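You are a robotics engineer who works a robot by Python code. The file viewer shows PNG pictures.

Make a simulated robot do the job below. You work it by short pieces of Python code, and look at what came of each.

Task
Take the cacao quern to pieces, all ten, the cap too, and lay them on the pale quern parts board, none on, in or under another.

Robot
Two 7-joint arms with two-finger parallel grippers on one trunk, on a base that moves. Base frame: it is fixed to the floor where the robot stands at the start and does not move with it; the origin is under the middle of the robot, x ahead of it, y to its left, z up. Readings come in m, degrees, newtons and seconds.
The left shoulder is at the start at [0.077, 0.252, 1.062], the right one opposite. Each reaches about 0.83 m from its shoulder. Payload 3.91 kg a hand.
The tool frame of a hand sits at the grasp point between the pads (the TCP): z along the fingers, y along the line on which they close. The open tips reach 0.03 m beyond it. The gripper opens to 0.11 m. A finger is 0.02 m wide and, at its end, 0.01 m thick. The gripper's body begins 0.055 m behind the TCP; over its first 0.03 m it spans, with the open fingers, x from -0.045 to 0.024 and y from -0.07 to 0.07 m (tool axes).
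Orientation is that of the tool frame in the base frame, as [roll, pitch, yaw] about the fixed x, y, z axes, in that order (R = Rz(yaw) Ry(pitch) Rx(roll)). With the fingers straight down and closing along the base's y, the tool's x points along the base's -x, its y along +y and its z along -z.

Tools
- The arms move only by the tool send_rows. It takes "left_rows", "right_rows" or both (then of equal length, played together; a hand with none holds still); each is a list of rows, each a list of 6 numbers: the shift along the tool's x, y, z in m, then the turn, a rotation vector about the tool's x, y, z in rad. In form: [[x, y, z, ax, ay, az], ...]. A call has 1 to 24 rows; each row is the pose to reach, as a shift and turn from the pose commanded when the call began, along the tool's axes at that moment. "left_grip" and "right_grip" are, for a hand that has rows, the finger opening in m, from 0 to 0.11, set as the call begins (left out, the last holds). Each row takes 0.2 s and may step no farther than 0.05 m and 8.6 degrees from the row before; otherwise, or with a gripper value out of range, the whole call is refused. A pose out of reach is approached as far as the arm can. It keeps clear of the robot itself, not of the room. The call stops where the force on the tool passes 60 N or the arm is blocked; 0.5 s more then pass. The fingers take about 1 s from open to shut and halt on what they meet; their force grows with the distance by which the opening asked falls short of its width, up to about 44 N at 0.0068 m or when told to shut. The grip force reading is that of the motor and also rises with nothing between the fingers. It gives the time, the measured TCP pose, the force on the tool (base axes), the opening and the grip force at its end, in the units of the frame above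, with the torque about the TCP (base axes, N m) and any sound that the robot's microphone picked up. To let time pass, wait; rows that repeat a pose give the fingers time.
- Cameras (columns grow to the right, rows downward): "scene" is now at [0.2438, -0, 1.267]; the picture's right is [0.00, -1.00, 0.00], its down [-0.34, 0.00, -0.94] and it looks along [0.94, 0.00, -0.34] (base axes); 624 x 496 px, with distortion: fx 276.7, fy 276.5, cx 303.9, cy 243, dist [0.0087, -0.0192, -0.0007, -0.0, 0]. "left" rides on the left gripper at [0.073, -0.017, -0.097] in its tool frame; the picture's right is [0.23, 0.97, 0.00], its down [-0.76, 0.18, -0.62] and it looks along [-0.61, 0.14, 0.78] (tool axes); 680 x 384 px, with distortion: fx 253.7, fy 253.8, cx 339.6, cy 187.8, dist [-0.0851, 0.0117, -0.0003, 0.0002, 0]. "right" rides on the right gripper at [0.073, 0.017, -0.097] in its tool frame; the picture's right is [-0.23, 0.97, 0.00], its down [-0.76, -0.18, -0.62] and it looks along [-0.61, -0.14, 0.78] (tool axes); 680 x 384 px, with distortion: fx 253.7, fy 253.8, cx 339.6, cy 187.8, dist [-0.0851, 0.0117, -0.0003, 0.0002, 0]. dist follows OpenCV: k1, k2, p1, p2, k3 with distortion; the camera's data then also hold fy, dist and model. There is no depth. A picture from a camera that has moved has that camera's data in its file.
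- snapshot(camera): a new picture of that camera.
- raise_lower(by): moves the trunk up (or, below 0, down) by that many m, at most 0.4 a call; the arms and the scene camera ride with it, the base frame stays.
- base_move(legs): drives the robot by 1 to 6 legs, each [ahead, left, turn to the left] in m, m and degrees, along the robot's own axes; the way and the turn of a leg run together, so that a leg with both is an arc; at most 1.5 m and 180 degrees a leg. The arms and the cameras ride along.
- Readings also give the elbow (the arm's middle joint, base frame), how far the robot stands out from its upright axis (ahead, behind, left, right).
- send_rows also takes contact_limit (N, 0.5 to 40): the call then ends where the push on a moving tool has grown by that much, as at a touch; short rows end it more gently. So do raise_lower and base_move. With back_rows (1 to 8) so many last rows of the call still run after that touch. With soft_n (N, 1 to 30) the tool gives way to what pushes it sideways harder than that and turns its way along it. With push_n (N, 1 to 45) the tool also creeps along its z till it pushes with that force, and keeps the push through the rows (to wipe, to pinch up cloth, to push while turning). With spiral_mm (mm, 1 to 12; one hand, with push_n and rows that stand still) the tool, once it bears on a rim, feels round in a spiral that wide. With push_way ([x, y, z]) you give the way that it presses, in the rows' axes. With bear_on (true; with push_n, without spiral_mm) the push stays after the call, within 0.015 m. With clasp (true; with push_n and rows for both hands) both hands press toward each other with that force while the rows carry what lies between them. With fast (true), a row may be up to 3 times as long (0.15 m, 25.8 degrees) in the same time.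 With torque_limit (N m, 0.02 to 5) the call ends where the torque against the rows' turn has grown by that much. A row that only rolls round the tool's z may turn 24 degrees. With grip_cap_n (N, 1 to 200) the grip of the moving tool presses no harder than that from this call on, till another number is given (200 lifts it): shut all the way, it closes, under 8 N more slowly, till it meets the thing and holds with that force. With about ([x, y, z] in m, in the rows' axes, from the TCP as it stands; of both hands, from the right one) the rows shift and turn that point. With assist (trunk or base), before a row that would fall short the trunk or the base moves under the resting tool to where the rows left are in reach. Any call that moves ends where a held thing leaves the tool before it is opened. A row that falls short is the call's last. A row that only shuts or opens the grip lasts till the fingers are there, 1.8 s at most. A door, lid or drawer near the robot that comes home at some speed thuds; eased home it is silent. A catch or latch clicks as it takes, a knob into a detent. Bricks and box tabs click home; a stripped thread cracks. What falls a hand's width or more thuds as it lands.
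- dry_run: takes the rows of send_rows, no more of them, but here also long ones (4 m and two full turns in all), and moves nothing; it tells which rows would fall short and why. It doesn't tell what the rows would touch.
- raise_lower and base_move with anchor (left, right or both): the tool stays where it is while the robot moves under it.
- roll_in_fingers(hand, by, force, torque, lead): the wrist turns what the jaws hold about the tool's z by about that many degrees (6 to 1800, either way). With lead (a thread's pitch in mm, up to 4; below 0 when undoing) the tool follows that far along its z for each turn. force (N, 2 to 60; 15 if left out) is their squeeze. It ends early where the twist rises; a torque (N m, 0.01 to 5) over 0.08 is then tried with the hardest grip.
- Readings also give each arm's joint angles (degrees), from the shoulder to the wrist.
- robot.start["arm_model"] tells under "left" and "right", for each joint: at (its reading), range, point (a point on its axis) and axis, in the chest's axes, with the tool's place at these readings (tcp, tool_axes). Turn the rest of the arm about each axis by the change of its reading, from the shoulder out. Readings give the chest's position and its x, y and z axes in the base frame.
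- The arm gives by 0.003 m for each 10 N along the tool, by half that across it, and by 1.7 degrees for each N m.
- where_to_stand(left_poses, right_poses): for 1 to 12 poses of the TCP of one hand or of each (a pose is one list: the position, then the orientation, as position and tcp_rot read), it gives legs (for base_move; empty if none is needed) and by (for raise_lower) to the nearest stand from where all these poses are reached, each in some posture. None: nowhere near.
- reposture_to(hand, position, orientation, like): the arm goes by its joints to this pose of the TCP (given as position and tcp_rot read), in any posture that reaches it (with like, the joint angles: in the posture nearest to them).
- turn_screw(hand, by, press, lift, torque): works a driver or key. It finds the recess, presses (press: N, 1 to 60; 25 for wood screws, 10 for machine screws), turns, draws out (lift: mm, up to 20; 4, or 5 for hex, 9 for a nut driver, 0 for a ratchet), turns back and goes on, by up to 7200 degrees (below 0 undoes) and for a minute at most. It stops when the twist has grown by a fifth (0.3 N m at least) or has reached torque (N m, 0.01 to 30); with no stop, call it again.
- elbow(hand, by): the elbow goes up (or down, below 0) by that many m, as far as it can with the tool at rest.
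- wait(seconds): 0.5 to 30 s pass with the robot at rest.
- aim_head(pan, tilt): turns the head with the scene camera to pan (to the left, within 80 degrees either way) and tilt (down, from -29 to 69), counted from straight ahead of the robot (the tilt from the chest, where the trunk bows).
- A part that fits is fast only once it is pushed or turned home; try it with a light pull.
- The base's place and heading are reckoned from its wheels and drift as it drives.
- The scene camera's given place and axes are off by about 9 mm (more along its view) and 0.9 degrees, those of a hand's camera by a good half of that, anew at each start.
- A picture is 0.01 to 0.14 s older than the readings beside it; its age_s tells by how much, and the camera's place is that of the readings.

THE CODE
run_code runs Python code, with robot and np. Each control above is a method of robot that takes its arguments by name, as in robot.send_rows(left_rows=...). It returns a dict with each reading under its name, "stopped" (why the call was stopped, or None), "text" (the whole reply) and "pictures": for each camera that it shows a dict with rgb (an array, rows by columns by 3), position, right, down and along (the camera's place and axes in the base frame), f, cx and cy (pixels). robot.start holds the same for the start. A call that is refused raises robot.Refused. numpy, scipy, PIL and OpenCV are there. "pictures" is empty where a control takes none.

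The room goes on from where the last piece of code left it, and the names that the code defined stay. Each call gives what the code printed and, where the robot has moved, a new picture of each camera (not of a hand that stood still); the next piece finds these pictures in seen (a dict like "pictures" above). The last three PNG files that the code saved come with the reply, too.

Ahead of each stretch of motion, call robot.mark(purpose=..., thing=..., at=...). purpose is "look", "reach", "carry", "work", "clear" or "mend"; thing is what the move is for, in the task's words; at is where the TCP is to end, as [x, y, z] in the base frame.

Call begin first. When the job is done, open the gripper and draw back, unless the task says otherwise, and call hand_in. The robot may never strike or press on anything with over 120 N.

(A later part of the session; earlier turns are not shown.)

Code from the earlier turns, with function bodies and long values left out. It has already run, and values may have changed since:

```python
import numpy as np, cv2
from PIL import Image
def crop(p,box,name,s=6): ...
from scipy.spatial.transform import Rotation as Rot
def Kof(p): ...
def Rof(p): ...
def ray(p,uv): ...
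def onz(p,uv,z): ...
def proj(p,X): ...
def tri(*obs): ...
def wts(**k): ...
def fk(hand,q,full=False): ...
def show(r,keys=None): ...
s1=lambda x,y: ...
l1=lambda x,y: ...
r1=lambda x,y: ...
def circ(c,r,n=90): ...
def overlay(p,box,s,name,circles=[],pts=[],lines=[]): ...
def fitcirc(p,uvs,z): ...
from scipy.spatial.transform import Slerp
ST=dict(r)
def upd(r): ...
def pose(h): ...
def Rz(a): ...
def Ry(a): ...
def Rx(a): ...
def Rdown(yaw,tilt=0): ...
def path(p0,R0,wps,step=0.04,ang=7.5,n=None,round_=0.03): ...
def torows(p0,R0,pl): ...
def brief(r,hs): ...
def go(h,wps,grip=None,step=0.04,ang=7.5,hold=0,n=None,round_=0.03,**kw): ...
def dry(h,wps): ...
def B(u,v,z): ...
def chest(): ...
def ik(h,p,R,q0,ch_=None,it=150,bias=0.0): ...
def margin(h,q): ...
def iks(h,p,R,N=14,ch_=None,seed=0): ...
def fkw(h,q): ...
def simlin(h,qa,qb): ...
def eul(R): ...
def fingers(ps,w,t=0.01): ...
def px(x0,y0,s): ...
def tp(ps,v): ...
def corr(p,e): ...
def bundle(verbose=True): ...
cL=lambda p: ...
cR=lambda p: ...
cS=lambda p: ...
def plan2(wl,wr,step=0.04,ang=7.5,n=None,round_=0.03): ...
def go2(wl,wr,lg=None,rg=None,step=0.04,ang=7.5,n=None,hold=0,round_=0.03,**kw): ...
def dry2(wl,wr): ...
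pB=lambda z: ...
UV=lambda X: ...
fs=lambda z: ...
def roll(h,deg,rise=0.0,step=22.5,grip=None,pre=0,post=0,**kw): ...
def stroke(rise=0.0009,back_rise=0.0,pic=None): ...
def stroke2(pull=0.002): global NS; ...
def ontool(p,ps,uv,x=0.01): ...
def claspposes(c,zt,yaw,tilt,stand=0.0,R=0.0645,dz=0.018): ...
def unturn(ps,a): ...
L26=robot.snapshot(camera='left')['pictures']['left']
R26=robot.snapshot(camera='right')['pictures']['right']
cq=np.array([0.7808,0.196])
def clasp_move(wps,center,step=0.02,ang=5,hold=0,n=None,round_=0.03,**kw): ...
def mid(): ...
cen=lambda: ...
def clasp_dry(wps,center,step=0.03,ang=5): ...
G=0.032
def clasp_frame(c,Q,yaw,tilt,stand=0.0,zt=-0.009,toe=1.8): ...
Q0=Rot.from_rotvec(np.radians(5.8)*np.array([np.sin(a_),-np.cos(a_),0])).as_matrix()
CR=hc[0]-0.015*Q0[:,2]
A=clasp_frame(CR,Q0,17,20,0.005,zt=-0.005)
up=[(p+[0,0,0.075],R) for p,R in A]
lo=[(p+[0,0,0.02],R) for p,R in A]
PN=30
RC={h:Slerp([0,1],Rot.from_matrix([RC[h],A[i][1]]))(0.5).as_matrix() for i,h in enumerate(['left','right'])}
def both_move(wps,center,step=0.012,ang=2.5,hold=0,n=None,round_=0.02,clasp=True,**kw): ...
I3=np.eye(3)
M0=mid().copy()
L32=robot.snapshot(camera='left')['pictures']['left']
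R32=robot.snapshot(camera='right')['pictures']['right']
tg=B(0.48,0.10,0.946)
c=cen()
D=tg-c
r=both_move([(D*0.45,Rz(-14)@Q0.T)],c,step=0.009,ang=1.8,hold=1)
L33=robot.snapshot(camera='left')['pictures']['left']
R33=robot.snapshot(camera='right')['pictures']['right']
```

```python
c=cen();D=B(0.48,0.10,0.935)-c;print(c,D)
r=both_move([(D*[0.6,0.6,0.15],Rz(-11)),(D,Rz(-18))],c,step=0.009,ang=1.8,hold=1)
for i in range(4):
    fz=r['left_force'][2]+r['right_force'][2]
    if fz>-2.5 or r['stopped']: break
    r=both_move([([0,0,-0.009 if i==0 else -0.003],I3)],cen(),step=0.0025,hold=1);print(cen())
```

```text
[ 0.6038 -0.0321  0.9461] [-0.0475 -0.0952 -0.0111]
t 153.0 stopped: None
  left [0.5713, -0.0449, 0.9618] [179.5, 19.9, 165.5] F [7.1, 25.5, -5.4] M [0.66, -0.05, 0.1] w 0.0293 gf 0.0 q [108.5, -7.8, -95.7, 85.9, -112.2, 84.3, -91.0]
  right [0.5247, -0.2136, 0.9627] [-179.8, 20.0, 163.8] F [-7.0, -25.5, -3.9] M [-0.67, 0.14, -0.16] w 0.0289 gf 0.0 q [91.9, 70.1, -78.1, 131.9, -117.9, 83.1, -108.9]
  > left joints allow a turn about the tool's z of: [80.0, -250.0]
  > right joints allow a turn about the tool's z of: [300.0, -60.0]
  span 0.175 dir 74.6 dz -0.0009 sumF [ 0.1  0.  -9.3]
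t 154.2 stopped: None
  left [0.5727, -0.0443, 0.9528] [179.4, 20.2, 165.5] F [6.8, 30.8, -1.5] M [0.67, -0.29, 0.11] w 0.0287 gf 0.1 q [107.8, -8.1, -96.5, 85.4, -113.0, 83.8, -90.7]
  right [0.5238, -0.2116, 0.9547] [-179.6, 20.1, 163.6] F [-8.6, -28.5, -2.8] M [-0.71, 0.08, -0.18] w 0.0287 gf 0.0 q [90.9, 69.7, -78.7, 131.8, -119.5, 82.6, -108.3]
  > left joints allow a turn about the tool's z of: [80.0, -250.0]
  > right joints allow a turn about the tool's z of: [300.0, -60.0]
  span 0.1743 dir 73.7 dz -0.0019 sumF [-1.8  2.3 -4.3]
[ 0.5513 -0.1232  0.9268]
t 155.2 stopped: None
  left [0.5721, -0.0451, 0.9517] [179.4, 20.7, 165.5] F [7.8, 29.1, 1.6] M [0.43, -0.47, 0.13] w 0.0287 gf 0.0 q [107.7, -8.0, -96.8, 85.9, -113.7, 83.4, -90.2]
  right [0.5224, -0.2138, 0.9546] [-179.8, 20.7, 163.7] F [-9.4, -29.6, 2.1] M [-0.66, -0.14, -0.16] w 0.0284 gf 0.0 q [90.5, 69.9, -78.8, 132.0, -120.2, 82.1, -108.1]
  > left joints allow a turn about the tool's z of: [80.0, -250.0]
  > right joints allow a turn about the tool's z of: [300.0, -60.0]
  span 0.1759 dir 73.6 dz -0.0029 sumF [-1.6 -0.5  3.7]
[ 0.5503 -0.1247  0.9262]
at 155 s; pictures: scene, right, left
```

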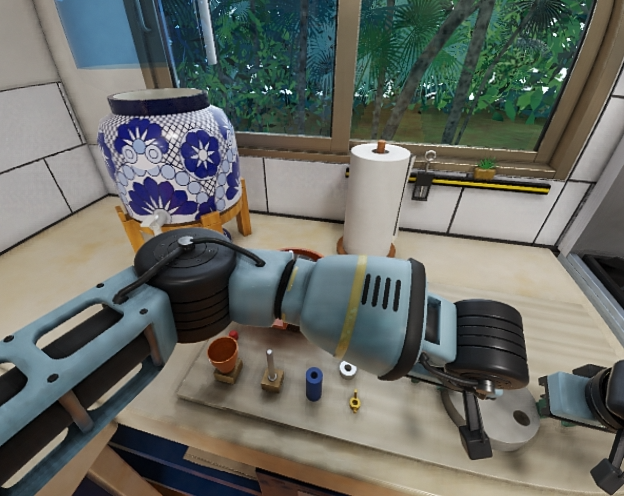

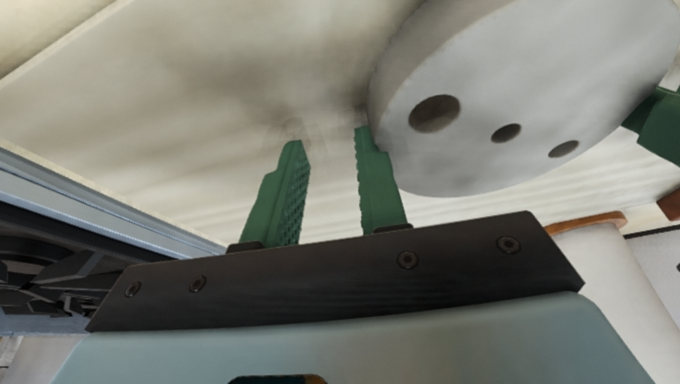

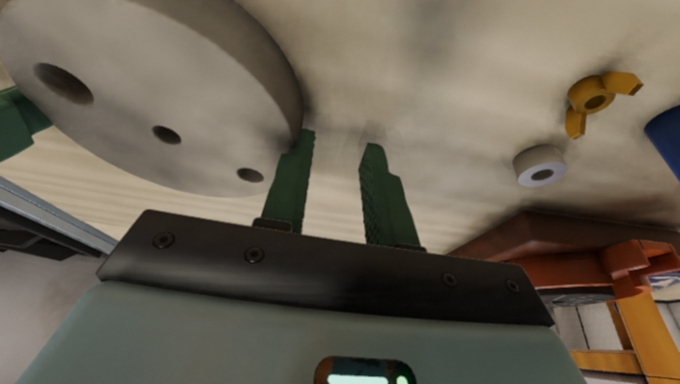

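```python
def rim_poses(c,zt,yaw,tilt,r=0.092,dz=0.019):
    Rt=Rdown(yaw,tilt);t=np.radians(tilt);zc=zt+(0.03-dz)*np.cos(t)+0.01*np.sin(t)
    base=np.array([c[0],c[1],zc])-dz*Rt[:,2];return (base+r*Rt[:,1],Rt),(base-r*Rt[:,1],Rt)
YT,TT=-8,20
y=Rz(-16)@[0,1,0]
robot.mark(purpose="clear",thing="runner stone",at=[float(v) for v in pose('left')[0]+0.01*y+[0,0,0.05]])
rows=lambda h,s:[[*map(float,RC[h].T@(s*y*a+[0,0,b])),0,0,0] for a,b in[(0.008,0),(0.016,0),(0.019,0.008),(0.019,0.025),(0.019,0.05)]]
r=upd(robot.send_rows(left_rows=rows('left',1),right_rows=rows('right',-1)));brief(r,['left','right'])
L34=robot.snapshot(camera='left')['pictures']['left'];R34=robot.snapshot(camera='right')['pictures']['right']
hi=rim_poses(cq,1.05,YT,TT);lo=rim_poses(cq,0.99,YT,TT);md=rim_poses([0.64,-0.01],1.05,-12,TT,r=0.097)
robot.mark(purpose="reach",thing="tray",at=[float(v) for v in rim_poses(cq,0.953,YT,TT)[0][0]])
wl=[md[0],hi[0],lo[0]];wr=[md[1],hi[1],lo[1]]
a,b=plan2(wl,wr,step=0.035);t=robot.dry_run(left_rows=a,right_rows=b)['text'];print(len(a),t)
if 'every row' in t: r=go2(wl,wr,lg=0.024,rg=0.024,step=0.035,round_=0.04)
L35=robot.snapshot(camera='left')['pictures']['left'];PL35=pose('left');R35=robot.snapshot(camera='right')['pictures']['right'];PR35=pose('right');S35=robot.snapshot(camera='scene')['pictures']['scene']
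MM=[((*cq,0.976),0.0645),((*cq,1.0316),0.003),((*cq,0.973),0.0955),((*cq,0.973),0.0885)]
overlay(cL(L35),(100,0,400,220),4,'a.png',MM,[],fingers(PL35,0.024));overlay(cR(R35),(280,0,580,220),4,'b.png',MM,[],fingers(PR35,0.024))
```

```text
t 156.8 stopped: None
  left [0.5712, -0.0364, 1.0039] [-178.3, 20.1, 165.2] F [-0.6, -0.6, -0.4] M [0.0, -0.01, 0.02] w 0.032 gf 0.1 q [112.1, -5.0, -91.9, 90.0, -109.1, 85.6, -91.3]
  right [0.5211, -0.2179, 1.002] [178.2, 20.1, 164.2] F [-0.6, -0.2, -0.6] M [0.0, 0.0, 0.02] w 0.032 gf 0.0 q [94.8, 72.7, -73.5, 132.8, -110.7, 84.4, -112.6]
  > left joints allow a turn about the tool's z of: [80.0, -280.0]
  > right joints allow a turn about the tool's z of: [290.0, -60.0]
14 every row is in reach
t 160.6 stopped: None
  left [0.7846, 0.2882, 1.0189] [-179.7, 20.1, 172.4] F [0.4, 0.3, 1.1] M [-0.01, 0.0, 0.0] w 0.0243 gf 0.1 q [111.0, 38.7, -87.6, 88.3, -105.5, 79.1, -129.3]
  right [0.7619, 0.1042, 1.0258] [180.0, 19.8, 171.9] F [-0.4, 0.5, 0.2] M [-0.01, -0.02, -0.02] w 0.0289 gf 0.1 q [108.4, -0.3, -81.4, 62.4, -114.2, 86.8, -118.0]
  > left joints allow a turn about the tool's z of: [40.0, -310.0]
  > right joints allow a turn about the tool's z of: [310.0, -50.0]
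at 161 s; pictures: scene, right, left, a.png, b.png
```

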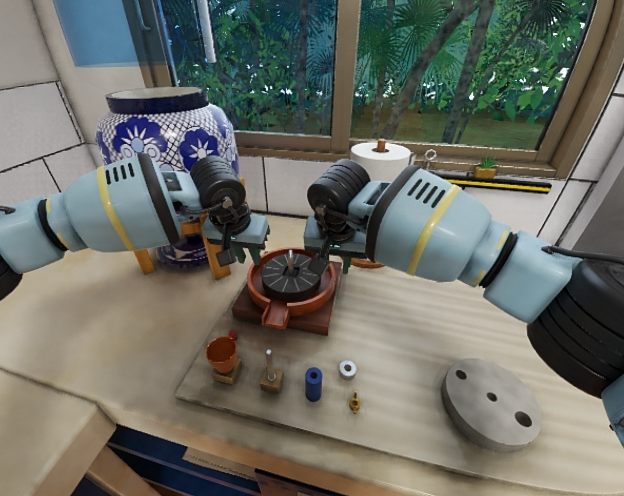

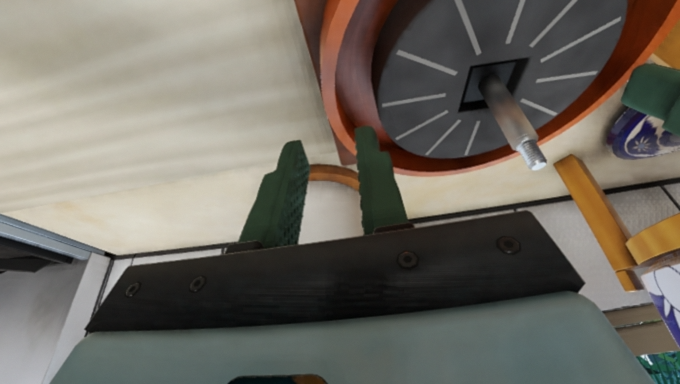

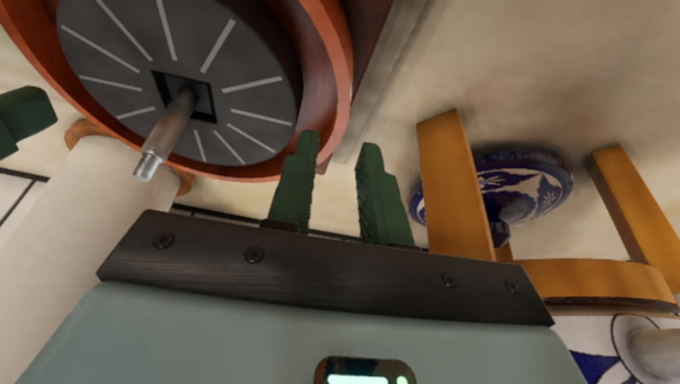

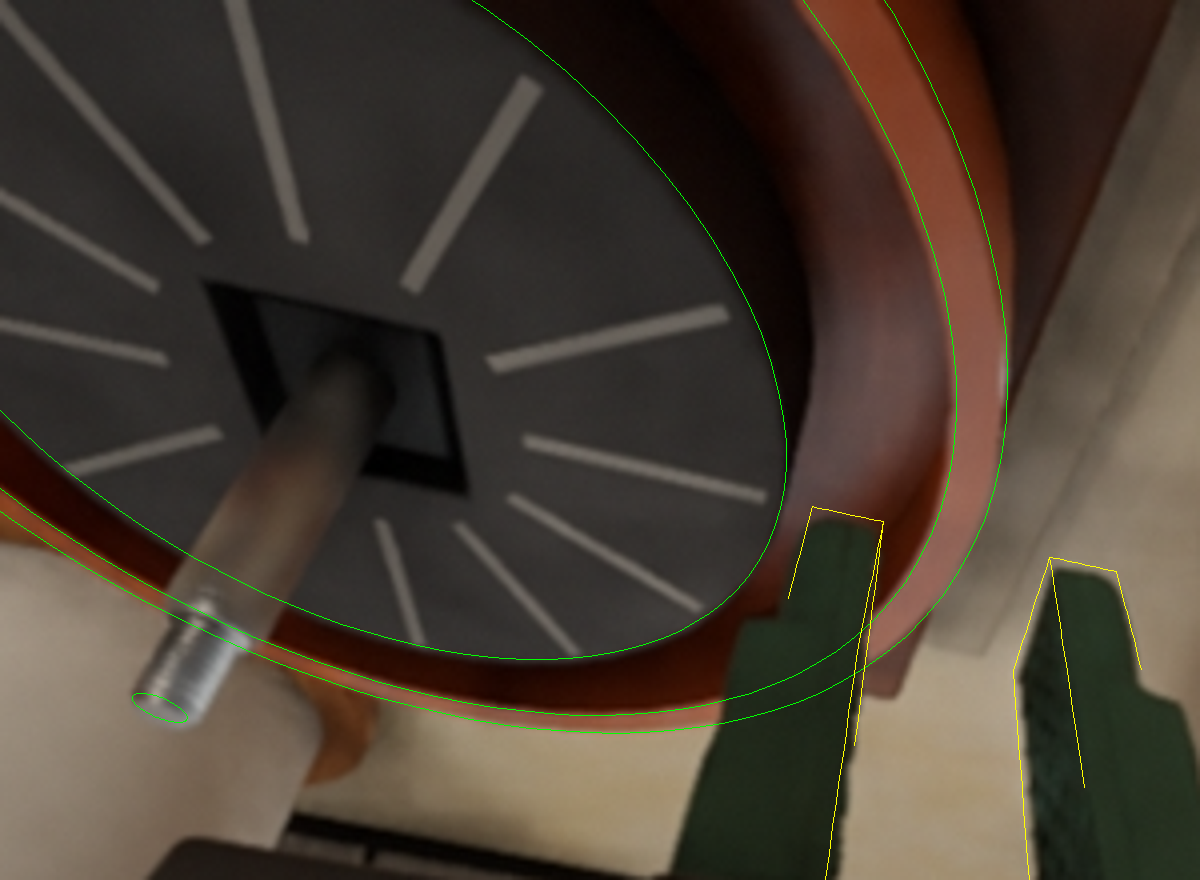

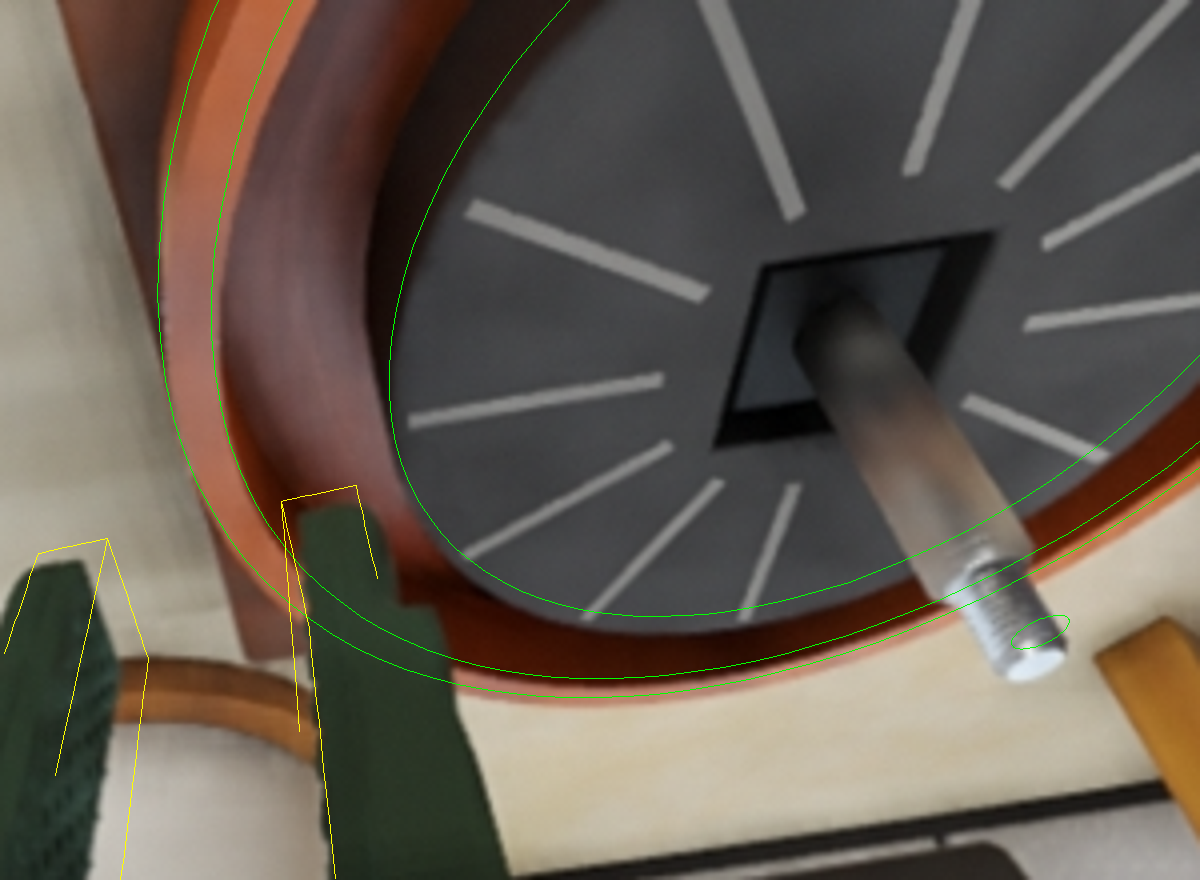

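```python
l35,r35=px(100,0,4),px(280,0,4)
sq=[onz(cL(L35),l35(*q),0.976) for q in[(205,283),(440,335),(467,497)]];print(np.array(sq),np.linalg.norm(sq[1]-sq[0]),np.linalg.norm(sq[2]-sq[1]),np.degrees(np.arctan2(*(sq[1]-sq[0])[1::-1])))
print('towel base',fitcirc(cR(R26),[(253,155),(262,132),(285,119),(310,117),(340,126),(357,148)],0.905),fitcirc(cL(L26),[(63,78),(78,62),(105,61),(183,120),(186,135)],0.905))
print('runner',onz(cS(S35),(492,397),0.942),UV(onz(cS(S35),(492,397),0.942)))
tl=rim_poses(cq,0.9535,YT,TT)[0];tr=rim_poses(cq+[0.0015,-0.0005],0.9535,YT,TT)[1]
r=go2([(tl[0]+[0,0,0.022],tl[1]),tl],[(tr[0]+[0,0,0.022],tr[1]),tr],rg=0.019,step=0.008)
print(pose('left')[0]-tl[0],pose('right')[0]-tr[0])
RC={'left':Slerp([0,1],Rot.from_matrix([pose('left')[1],tl[1]]))(0.5).as_matrix(),'right':Slerp([0,1],Rot.from_matrix([pose('right')[1],tr[1]]))(0.5).as_matrix()}
crop(robot.snapshot(camera='left')['pictures']['left'],(200,30,440,240),'a.png',4);crop(robot.snapshot(camera='right')['pictures']['right'],(240,30,480,240),'b.png',4)
```

```text
[[0.764  0.1827 0.976 ]
 [0.7693 0.2139 0.976 ]
 [0.8005 0.2077 0.976 ]] 0.03165794868583242 0.03181034946302089 80.39187784519451
towel base (array([0.9679, 0.0076, 0.0799]), np.float64(0.001327623796746516)) (array([0.9729, 0.004 , 0.0828]), np.float64(0.0022348752329028054))
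runner [ 0.5499 -0.1308  0.942 ] [0.4845 0.0944]
t 162.3 stopped: None
  left [0.7894, 0.2874, 0.9865] [179.8, 19.9, 171.8] F [0.3, -0.1, 0.3] M [0.01, -0.02, 0.02] w 0.0243 gf 0.1 q [108.1, 38.1, -88.8, 87.1, -107.8, 76.1, -129.6]
  right [0.7608, 0.1067, 0.9846] [179.9, 20.3, 171.9] F [-0.5, -0.2, 0.6] M [-0.01, 0.01, 0.03] w 0.0187 gf 0.1 q [105.1, -0.4, -83.8, 62.5, -116.5, 83.2, -116.5]
  > left joints allow a turn about the tool's z of: [40.0, -330.0]
  > right joints allow a turn about the tool's z of: [310.0, -50.0]
[ 0.0022 -0.0006  0.0014] [-0.0023  0.0014 -0.0005]
at 162 s; pictures: scene, right, left, a.png, b.png
```

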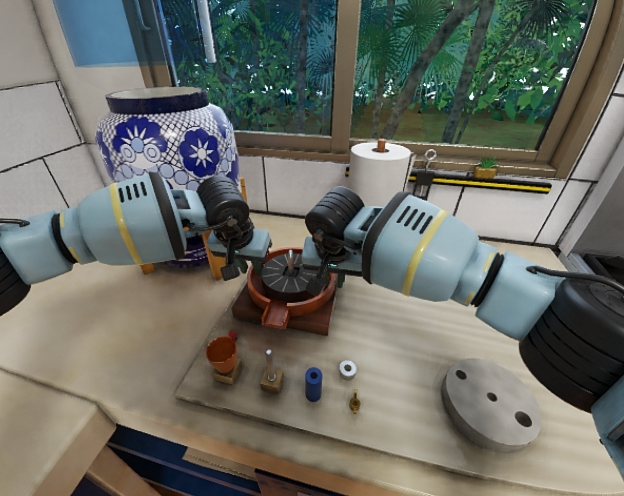

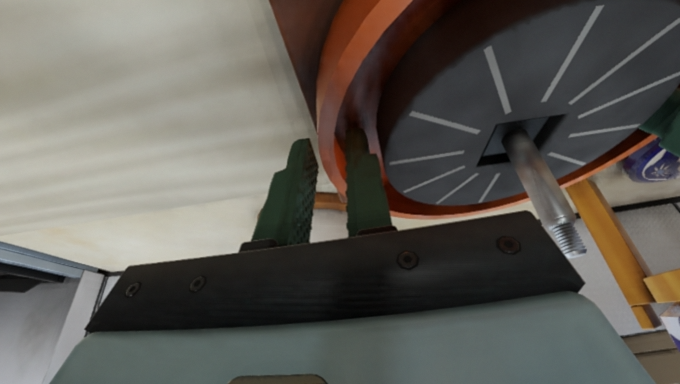

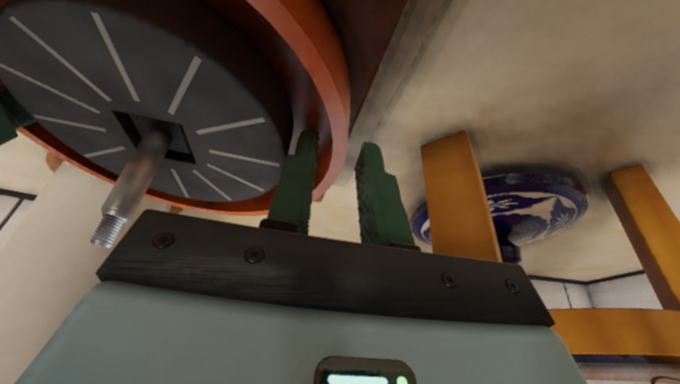

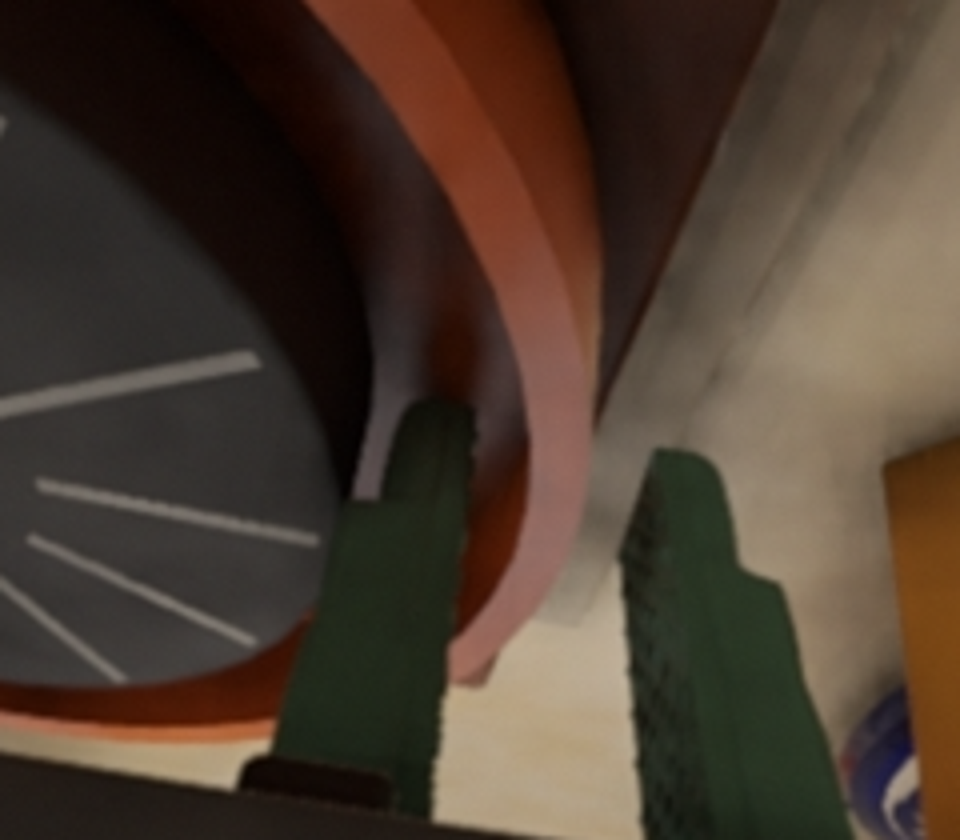

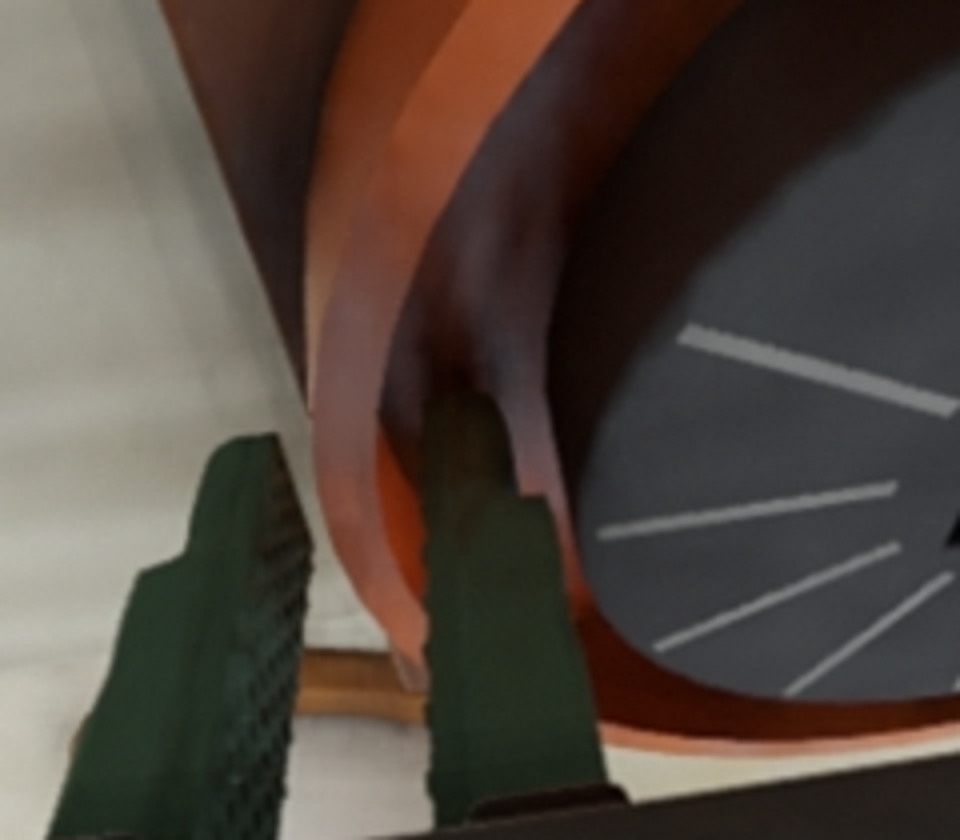

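```python
r=upd(robot.send_rows(left_rows=[[0]*6],right_rows=[[0]*6],left_grip=0.0,right_grip=0.0,grip_cap_n=200));brief(r,['left','right'])
M0=mid().copy();C0=np.array([*cq,0.96]);TRAY=B(0.365,0.252,0)
robot.mark(purpose="carry",thing="tray with the bed stone",at=[float(v) for v in rim_poses(TRAY,0.924,YT,TT)[0][0]])
if max(np.linalg.norm(r['left_force']),np.linalg.norm(r['right_force']))<14 and min(r['left_grip_width'],r['right_grip_width'])>0.003:
    r=both_move([([0,0,0.018],I3)],cen(),step=0.003,hold=2,clasp=False,contact_limit=22);print(mid()-M0)
S36=robot.snapshot(camera='scene')['pictures']['scene'];crop(S36,(210,220,380,345),'c.png',7)
```

```text
t 162.8 stopped: None
  left [0.7872, 0.2865, 0.986] [179.9, 19.8, 171.1] F [-4.2, -1.9, -0.3] M [-0.05, 0.06, -0.3] w 0.0052 gf 43.8 q [108.1, 38.2, -88.8, 87.5, -107.6, 76.0, -130.1]
  right [0.7635, 0.1065, 0.9849] [179.8, 20.4, 171.2] F [5.5, 2.4, -0.4] M [-0.03, 0.05, -0.42] w 0.0052 gf 44.0 q [105.1, -0.6, -83.8, 62.0, -116.7, 83.2, -116.0]
  > left joints allow a turn about the tool's z of: [40.0, -330.0]
  > right joints allow a turn about the tool's z of: [310.0, -50.0]
t 164.6 stopped: None
  left [0.7884, 0.2869, 1.0] [-179.9, 19.5, 171.0] F [-4.2, -5.0, -6.9] M [-0.13, 0.09, -0.27] w 0.0052 gf 44.1 q [109.4, 38.2, -88.1, 87.4, -106.3, 77.6, -130.7]
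  right [0.7639, 0.1065, 0.9988] [-179.9, 20.0, 171.3] F [3.1, 3.9, -8.0] M [-0.06, 0.04, -0.41] w 0.0056 gf 43.9 q [106.5, -0.7, -83.2, 61.9, -115.6, 84.5, -116.5]
  > left joints allow a turn about the tool's z of: [40.0, -330.0]
  > right joints allow a turn about the tool's z of: [310.0, -50.0]
  span 0.1821 dir 82.3 dz 0.0012 sumF [ -1.1  -1.1 -14.9]
[0.0008 0.0002 0.014 ]
at 165 s; pictures: scene, right, left, c.png
```

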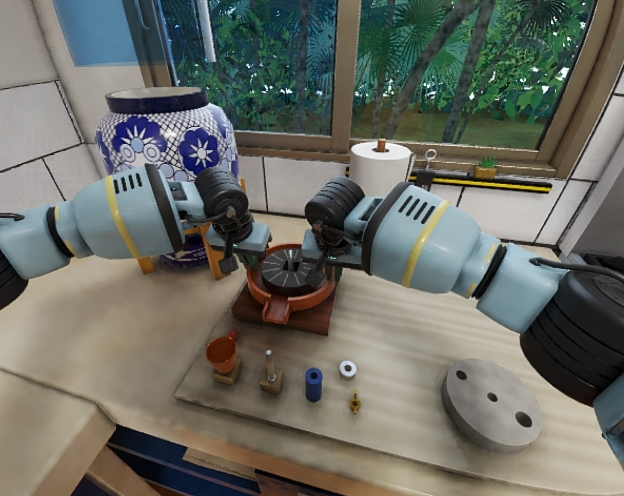

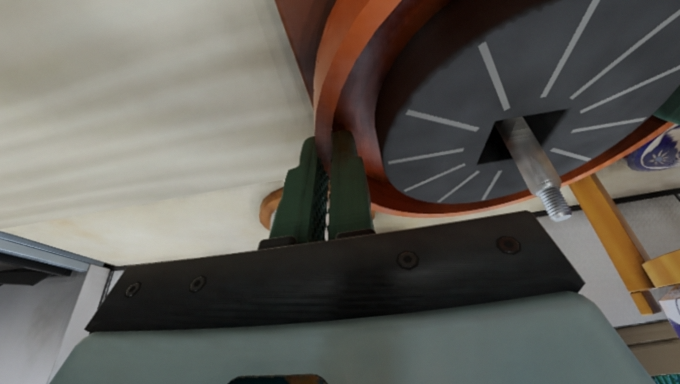

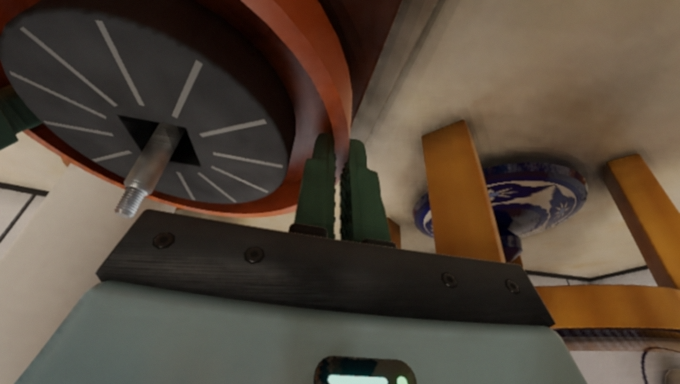

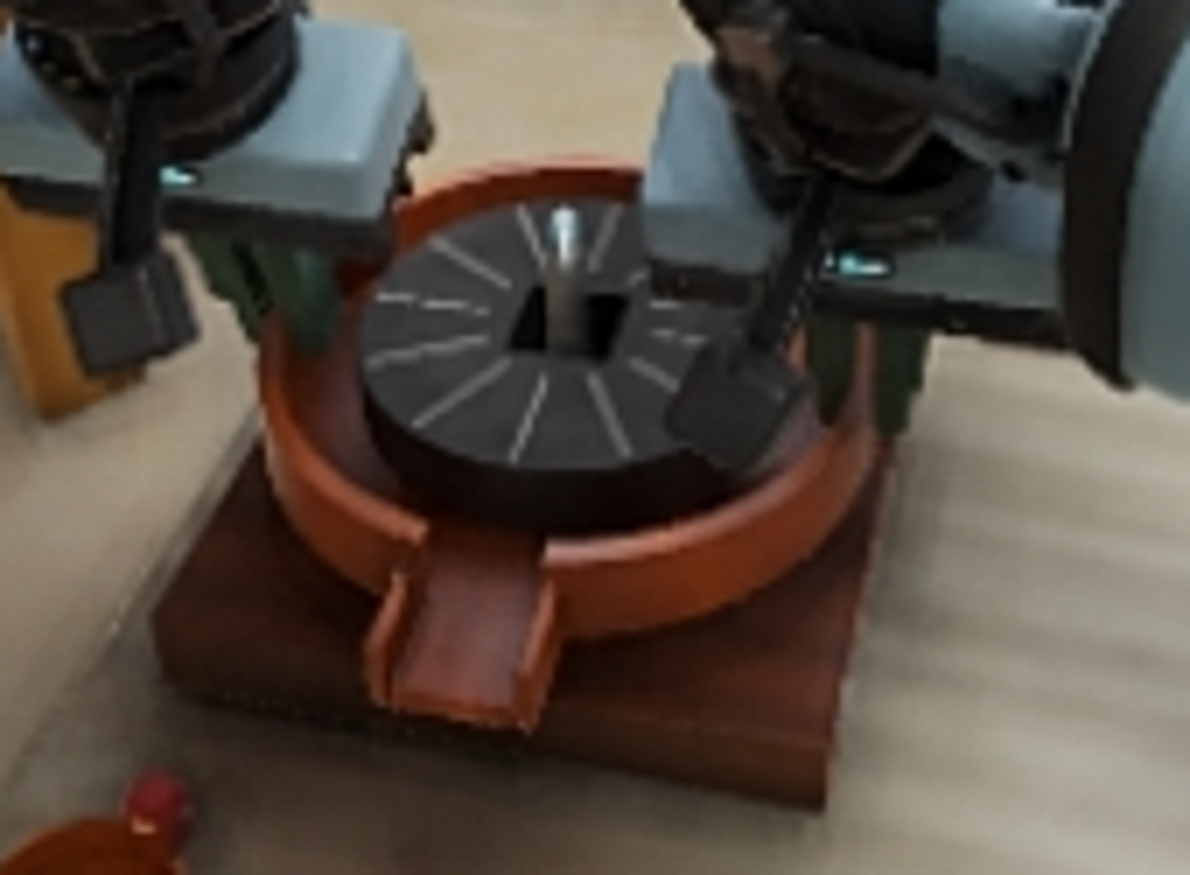

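```python
r=both_move([([-0.0005,0,0.022],I3)],cen(),step=0.004,hold=0,clasp=False,contact_limit=10)
if r['stopped'] is None:
    r=both_move([([0,0,0.070],I3)],cen(),step=0.009,hold=1,clasp=False)
print(mid()-M0)
S37=robot.snapshot(camera='scene')['pictures']['scene'];crop(S37,(210,190,380,345),'c.png',7)
```

```text
t 166.2 stopped: None
  left [0.7858, 0.2868, 1.0225] [-179.9, 19.5, 171.1] F [-5.2, -2.3, -5.8] M [-0.11, 0.07, -0.27] w 0.0052 gf 44.1 q [111.2, 38.3, -87.1, 87.7, -104.9, 79.7, -130.9]
  right [0.7625, 0.1061, 1.0213] [-180.0, 20.1, 171.3] F [3.7, 3.2, -8.4] M [-0.08, 0.04, -0.41] w 0.0056 gf 44.1 q [108.4, -0.7, -82.3, 62.1, -114.3, 86.3, -116.8]
  > left joints allow a turn about the tool's z of: [40.0, -310.0]
  > right joints allow a turn about the tool's z of: [310.0, -50.0]
  span 0.1822 dir 82.7 dz 0.0012 sumF [ -1.5   0.9 -14.2]
t 168.3 stopped: None
  left [0.7868, 0.2866, 1.0909] [-179.9, 19.5, 171.1] F [-4.0, -2.9, -4.5] M [-0.16, 0.04, -0.29] w 0.0052 gf 44.8 q [117.9, 37.2, -85.4, 85.4, -99.7, 85.5, -133.0]
  right [0.7644, 0.1068, 1.0892] [-179.9, 20.1, 171.3] F [3.7, 3.5, -8.0] M [-0.1, 0.05, -0.39] w 0.0056 gf 43.9 q [114.8, -1.9, -79.3, 59.4, -110.3, 91.2, -119.4]
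  > left joints allow a turn about the tool's z of: [40.0, -310.0]
  > right joints allow a turn about the tool's z of: [310.0, -50.0]
  span 0.1812 dir 82.9 dz 0.0017 sumF [ -0.3   0.6 -12.5]
[0.0003 0.0002 0.1046]
at 168 s; pictures: scene, right, left, c.png
```

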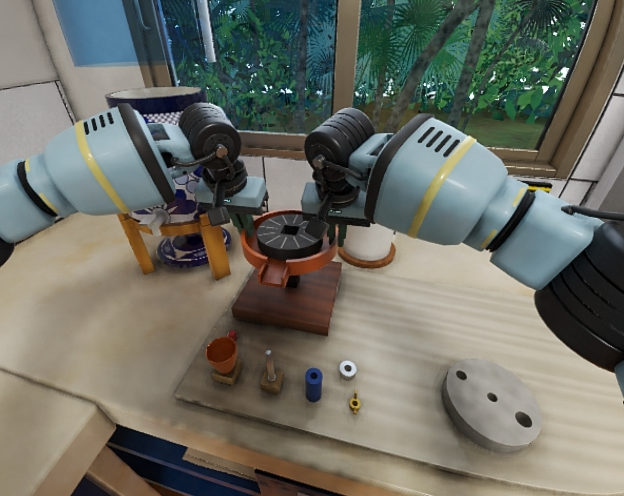

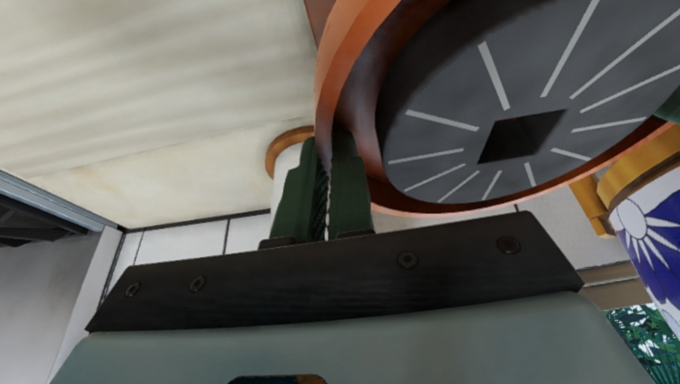

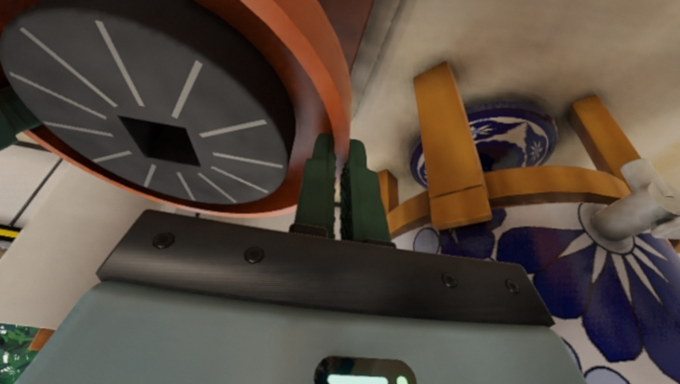

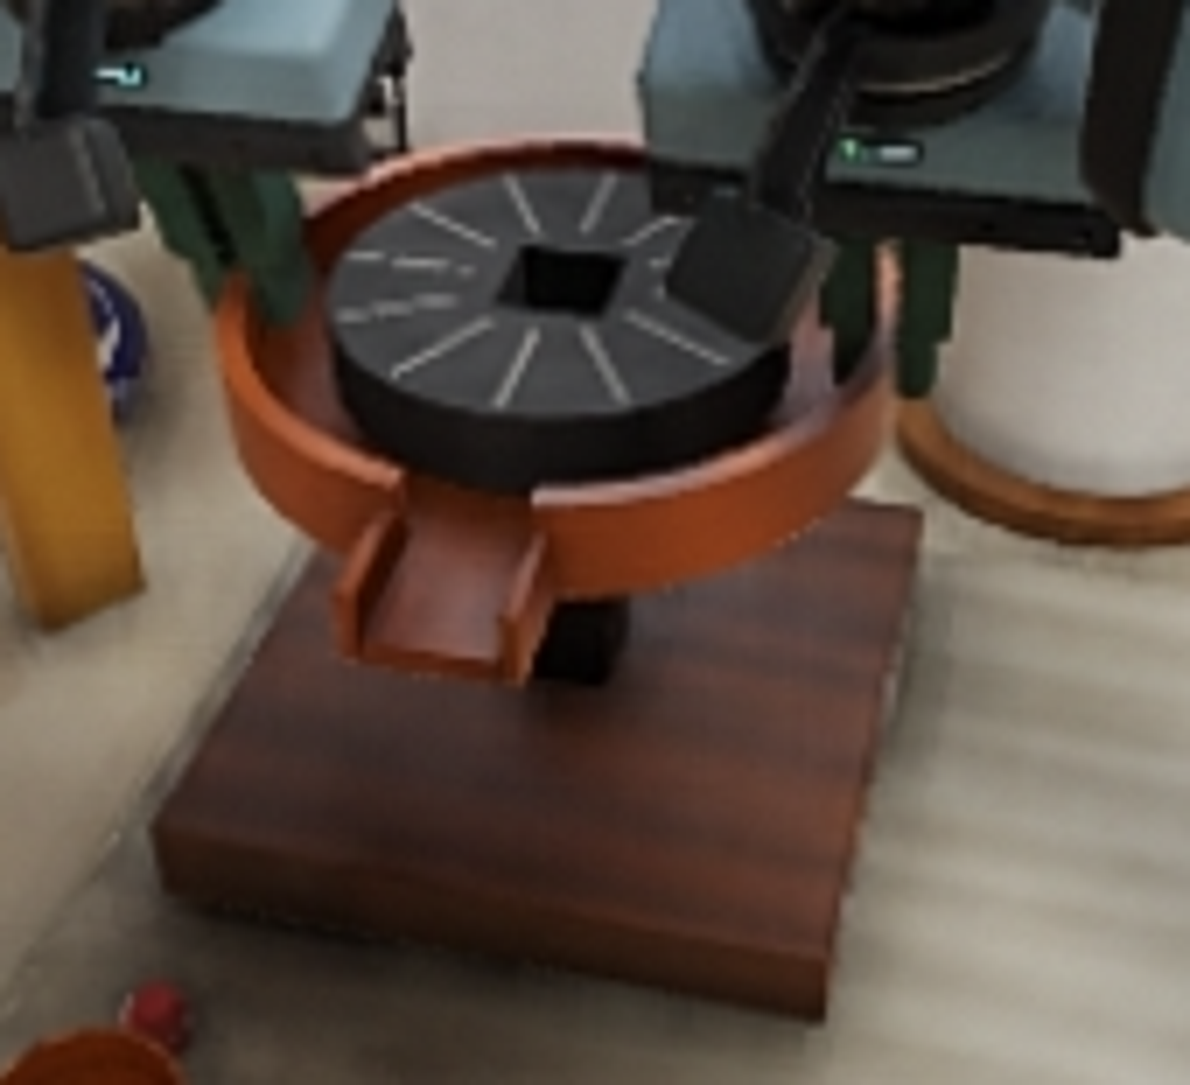

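```python
c=cen();zb_=0.9415+(mid()-M0)[2];D=np.array([TRAY[0]-c[0],TRAY[1]-c[1],0.912-zb_]);print(D)
r=both_move([([D[0]*0.62,D[1]*0.62,0.002],I3),([D[0],D[1],-0.055],I3),([D[0],D[1],D[2]+0.010],I3)],c,step=0.015,hold=1,clasp=False,round_=0.03)
print(cen(),0.9415+(mid()-M0)[2])
S38=robot.snapshot(camera='scene')['pictures']['scene']
if r['stopped'] is None:
    for i in range(5):
        fz=r['left_force'][2]+r['right_force'][2]
        if fz>-3 or r['stopped']: break
        r=both_move([([0,0,-0.012 if i==0 else -0.002],I3)],cen(),step=0.002,hold=1,clasp=False);print(0.9415+(mid()-M0)[2])
```

```text
[-0.0548 -0.2374 -0.1341]
t 173.1 stopped: None
  left [0.7305, 0.0488, 0.9691] [179.6, 19.4, 171.4] F [-2.8, -3.9, -8.1] M [0.13, 0.07, -0.08] w 0.0052 gf 43.7 q [108.8, 4.6, -92.7, 71.8, -109.9, 79.2, -111.4]
  right [0.7088, -0.1315, 0.9645] [179.4, 20.3, 171.5] F [3.3, 2.7, -6.0] M [0.06, -0.05, -0.29] w 0.0056 gf 43.7 q [99.2, 38.5, -79.8, 93.6, -115.8, 80.9, -124.4]
  > left joints allow a turn about the tool's z of: [60.0, -310.0]
  > right joints allow a turn about the tool's z of: [330.0, -50.0]
  span 0.1817 dir 83.1 dz 0.0046 sumF [  0.5  -1.2 -14.1]
[ 0.7251 -0.0418  0.9414] 0.9228500000000001
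t 174.7 stopped: None
  left [0.7311, 0.0479, 0.9558] [179.8, 19.3, 171.4] F [-3.0, -2.9, -7.0] M [0.02, 0.13, -0.14] w 0.0052 gf 43.6 q [107.6, 4.5, -93.3, 71.4, -110.6, 78.0, -111.2]
  right [0.7094, -0.132, 0.9519] [179.7, 20.2, 171.5] F [2.2, 3.4, -7.2] M [-0.02, -0.09, -0.33] w 0.0056 gf 44.3 q [98.2, 38.4, -80.4, 93.2, -116.8, 79.9, -124.2]
  > left joints allow a turn about the tool's z of: [60.0, -310.0]
  > right joints allow a turn about the tool's z of: [330.0, -50.0]
  span 0.1812 dir 83.1 dz 0.0039 sumF [ -0.8   0.5 -14.2]
0.9099
t 175.2 stopped: None
  left [0.7315, 0.0493, 0.9549] [180.0, 19.6, 171.4] F [-3.0, -2.0, -5.9] M [-0.04, 0.06, -0.12] w 0.0052 gf 44.5 q [107.5, 4.6, -93.4, 71.6, -110.9, 77.7, -111.0]
  right [0.7094, -0.1316, 0.9516] [179.9, 20.6, 171.7] F [2.4, 1.2, -2.7] M [-0.1, -0.09, -0.27] w 0.0056 gf 43.2 q [98.1, 38.3, -80.4, 93.2, -117.1, 79.9, -124.1]
  > left joints allow a turn about the tool's z of: [60.0, -310.0]
  > right joints allow a turn about the tool's z of: [330.0, -50.0]
  span 0.1823 dir 83.0 dz 0.0033 sumF [-0.6 -0.8 -8.6]
0.9093
t 175.9 stopped: None
  left [0.7312, 0.0487, 0.955] [180.0, 19.6, 171.4] F [-2.1, -1.8, -2.5] M [-0.02, 0.2, -0.21] w 0.0052 gf 43.7 q [107.4, 4.6, -93.4, 71.5, -111.0, 77.6, -111.0]
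  right [0.7094, -0.1315, 0.9516] [180.0, 20.6, 171.7] F [2.4, 2.3, -0.8] M [-0.17, -0.18, -0.23] w 0.0056 gf 44.7 q [98.1, 38.3, -80.5, 93.2, -117.2, 79.9, -124.0]
  > left joints allow a turn about the tool's z of: [60.0, -310.0]
  > right joints allow a turn about the tool's z of: [330.0, -50.0]
  span 0.1815 dir 83.1 dz 0.0034 sumF [ 0.3  0.5 -3.3]
0.9093500000000001
t 176.4 stopped: None
  left [0.7312, 0.0487, 0.955] [180.0, 19.6, 171.4] F [-3.0, -3.6, -0.1] M [-0.06, 0.13, -0.15] w 0.0052 gf 43.8 q [107.3, 4.6, -93.4, 71.4, -111.0, 77.5, -111.2]
  right [0.7094, -0.1315, 0.9516] [179.9, 20.6, 171.6] F [2.9, 1.3, 2.6] M [-0.1, 0.02, -0.27] w 0.0056 gf 43.6 q [98.1, 38.2, -80.5, 93.1, -117.2, 79.8, -124.0]
  > left joints allow a turn about the tool's z of: [60.0, -310.0]
  > right joints allow a turn about the tool's z of: [330.0, -50.0]
  span 0.1815 dir 83.1 dz 0.0034 sumF [-0.1 -2.3  2.5]
0.9093500000000001
at 176 s; pictures: scene, right, left
```

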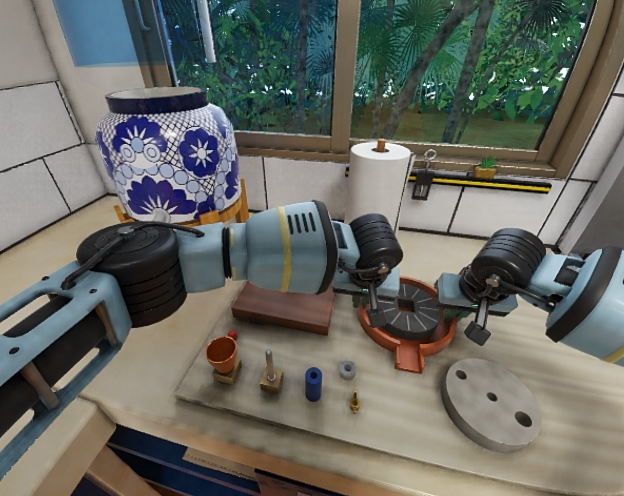

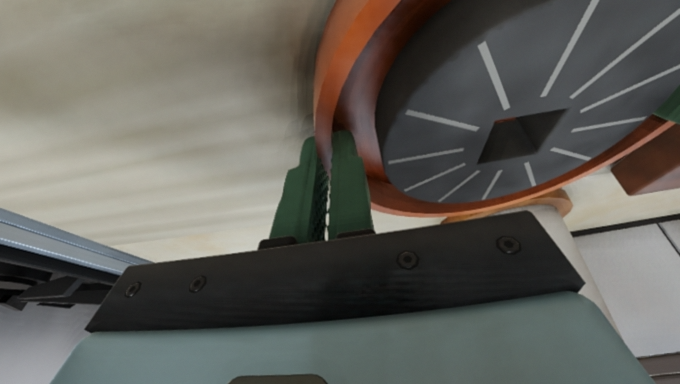

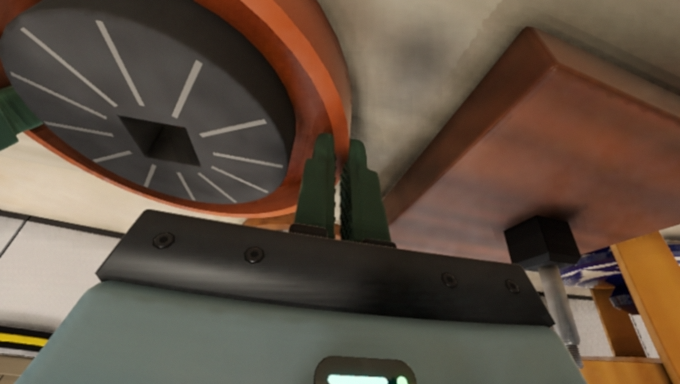

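```python
print(pose('left'),pose('right'))
print(ST.keys())
from PIL import Image
P={}
for c in ['scene','left','right']:
    r=robot.snapshot(camera=c); P[c]=r['pictures'][c]
    Image.fromarray(P[c]['rgb']).resize((P[c]['rgb'].shape[1]*2,P[c]['rgb'].shape[0]*2),Image.LANCZOS).save(f'/tmp/s_{c}.png')
```

```text
(array([0.7312, 0.0487, 0.955 ]), array([[-0.9315,  0.1495,  0.3317],
       [ 0.1409,  0.9888, -0.0502],
       [-0.3355,  0.    , -0.9421]])) (array([ 0.7094, -0.1315,  0.9516]), array([[-0.926 ,  0.1455,  0.3483],
       [ 0.1367,  0.9894, -0.0497],
       [-0.3518,  0.0016, -0.9361]]))
dict_keys(['stopped', 'text', 'time_s', 'left_position', 'left_tcp_rot', 'left_force', 'left_moment', 'left_grip_width', 'left_grasp_force', 'left_joint angles', 'left_elbow', 'right_position', 'right_tcp_rot', 'right_force', 'right_moment', 'right_grip_width', 'right_grasp_force', 'right_joint angles', 'right_elbow', 'trunk travel left (down, up)', 'robot x, y, heading', 'stands out', 'chest position', 'chest axes', 'head pan, tilt', 'pictures', 'cut short', "left joints allow a turn about the tool's z of", "right joints allow a turn about the tool's z of", 'stopped in row 9 (left hand)', 'left_mean force', 'right_mean force', 'heard', 'stopped in row 7 (left hand)', 'stopped in row 6 (right hand)', 'stopped in row 7 (right hand)', 'stopped in row 4 (left hand)', 'stopped in row 11 (left hand)'])
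at 176 s; pictures: s_scene.png, s_left.png, s_right.png
```

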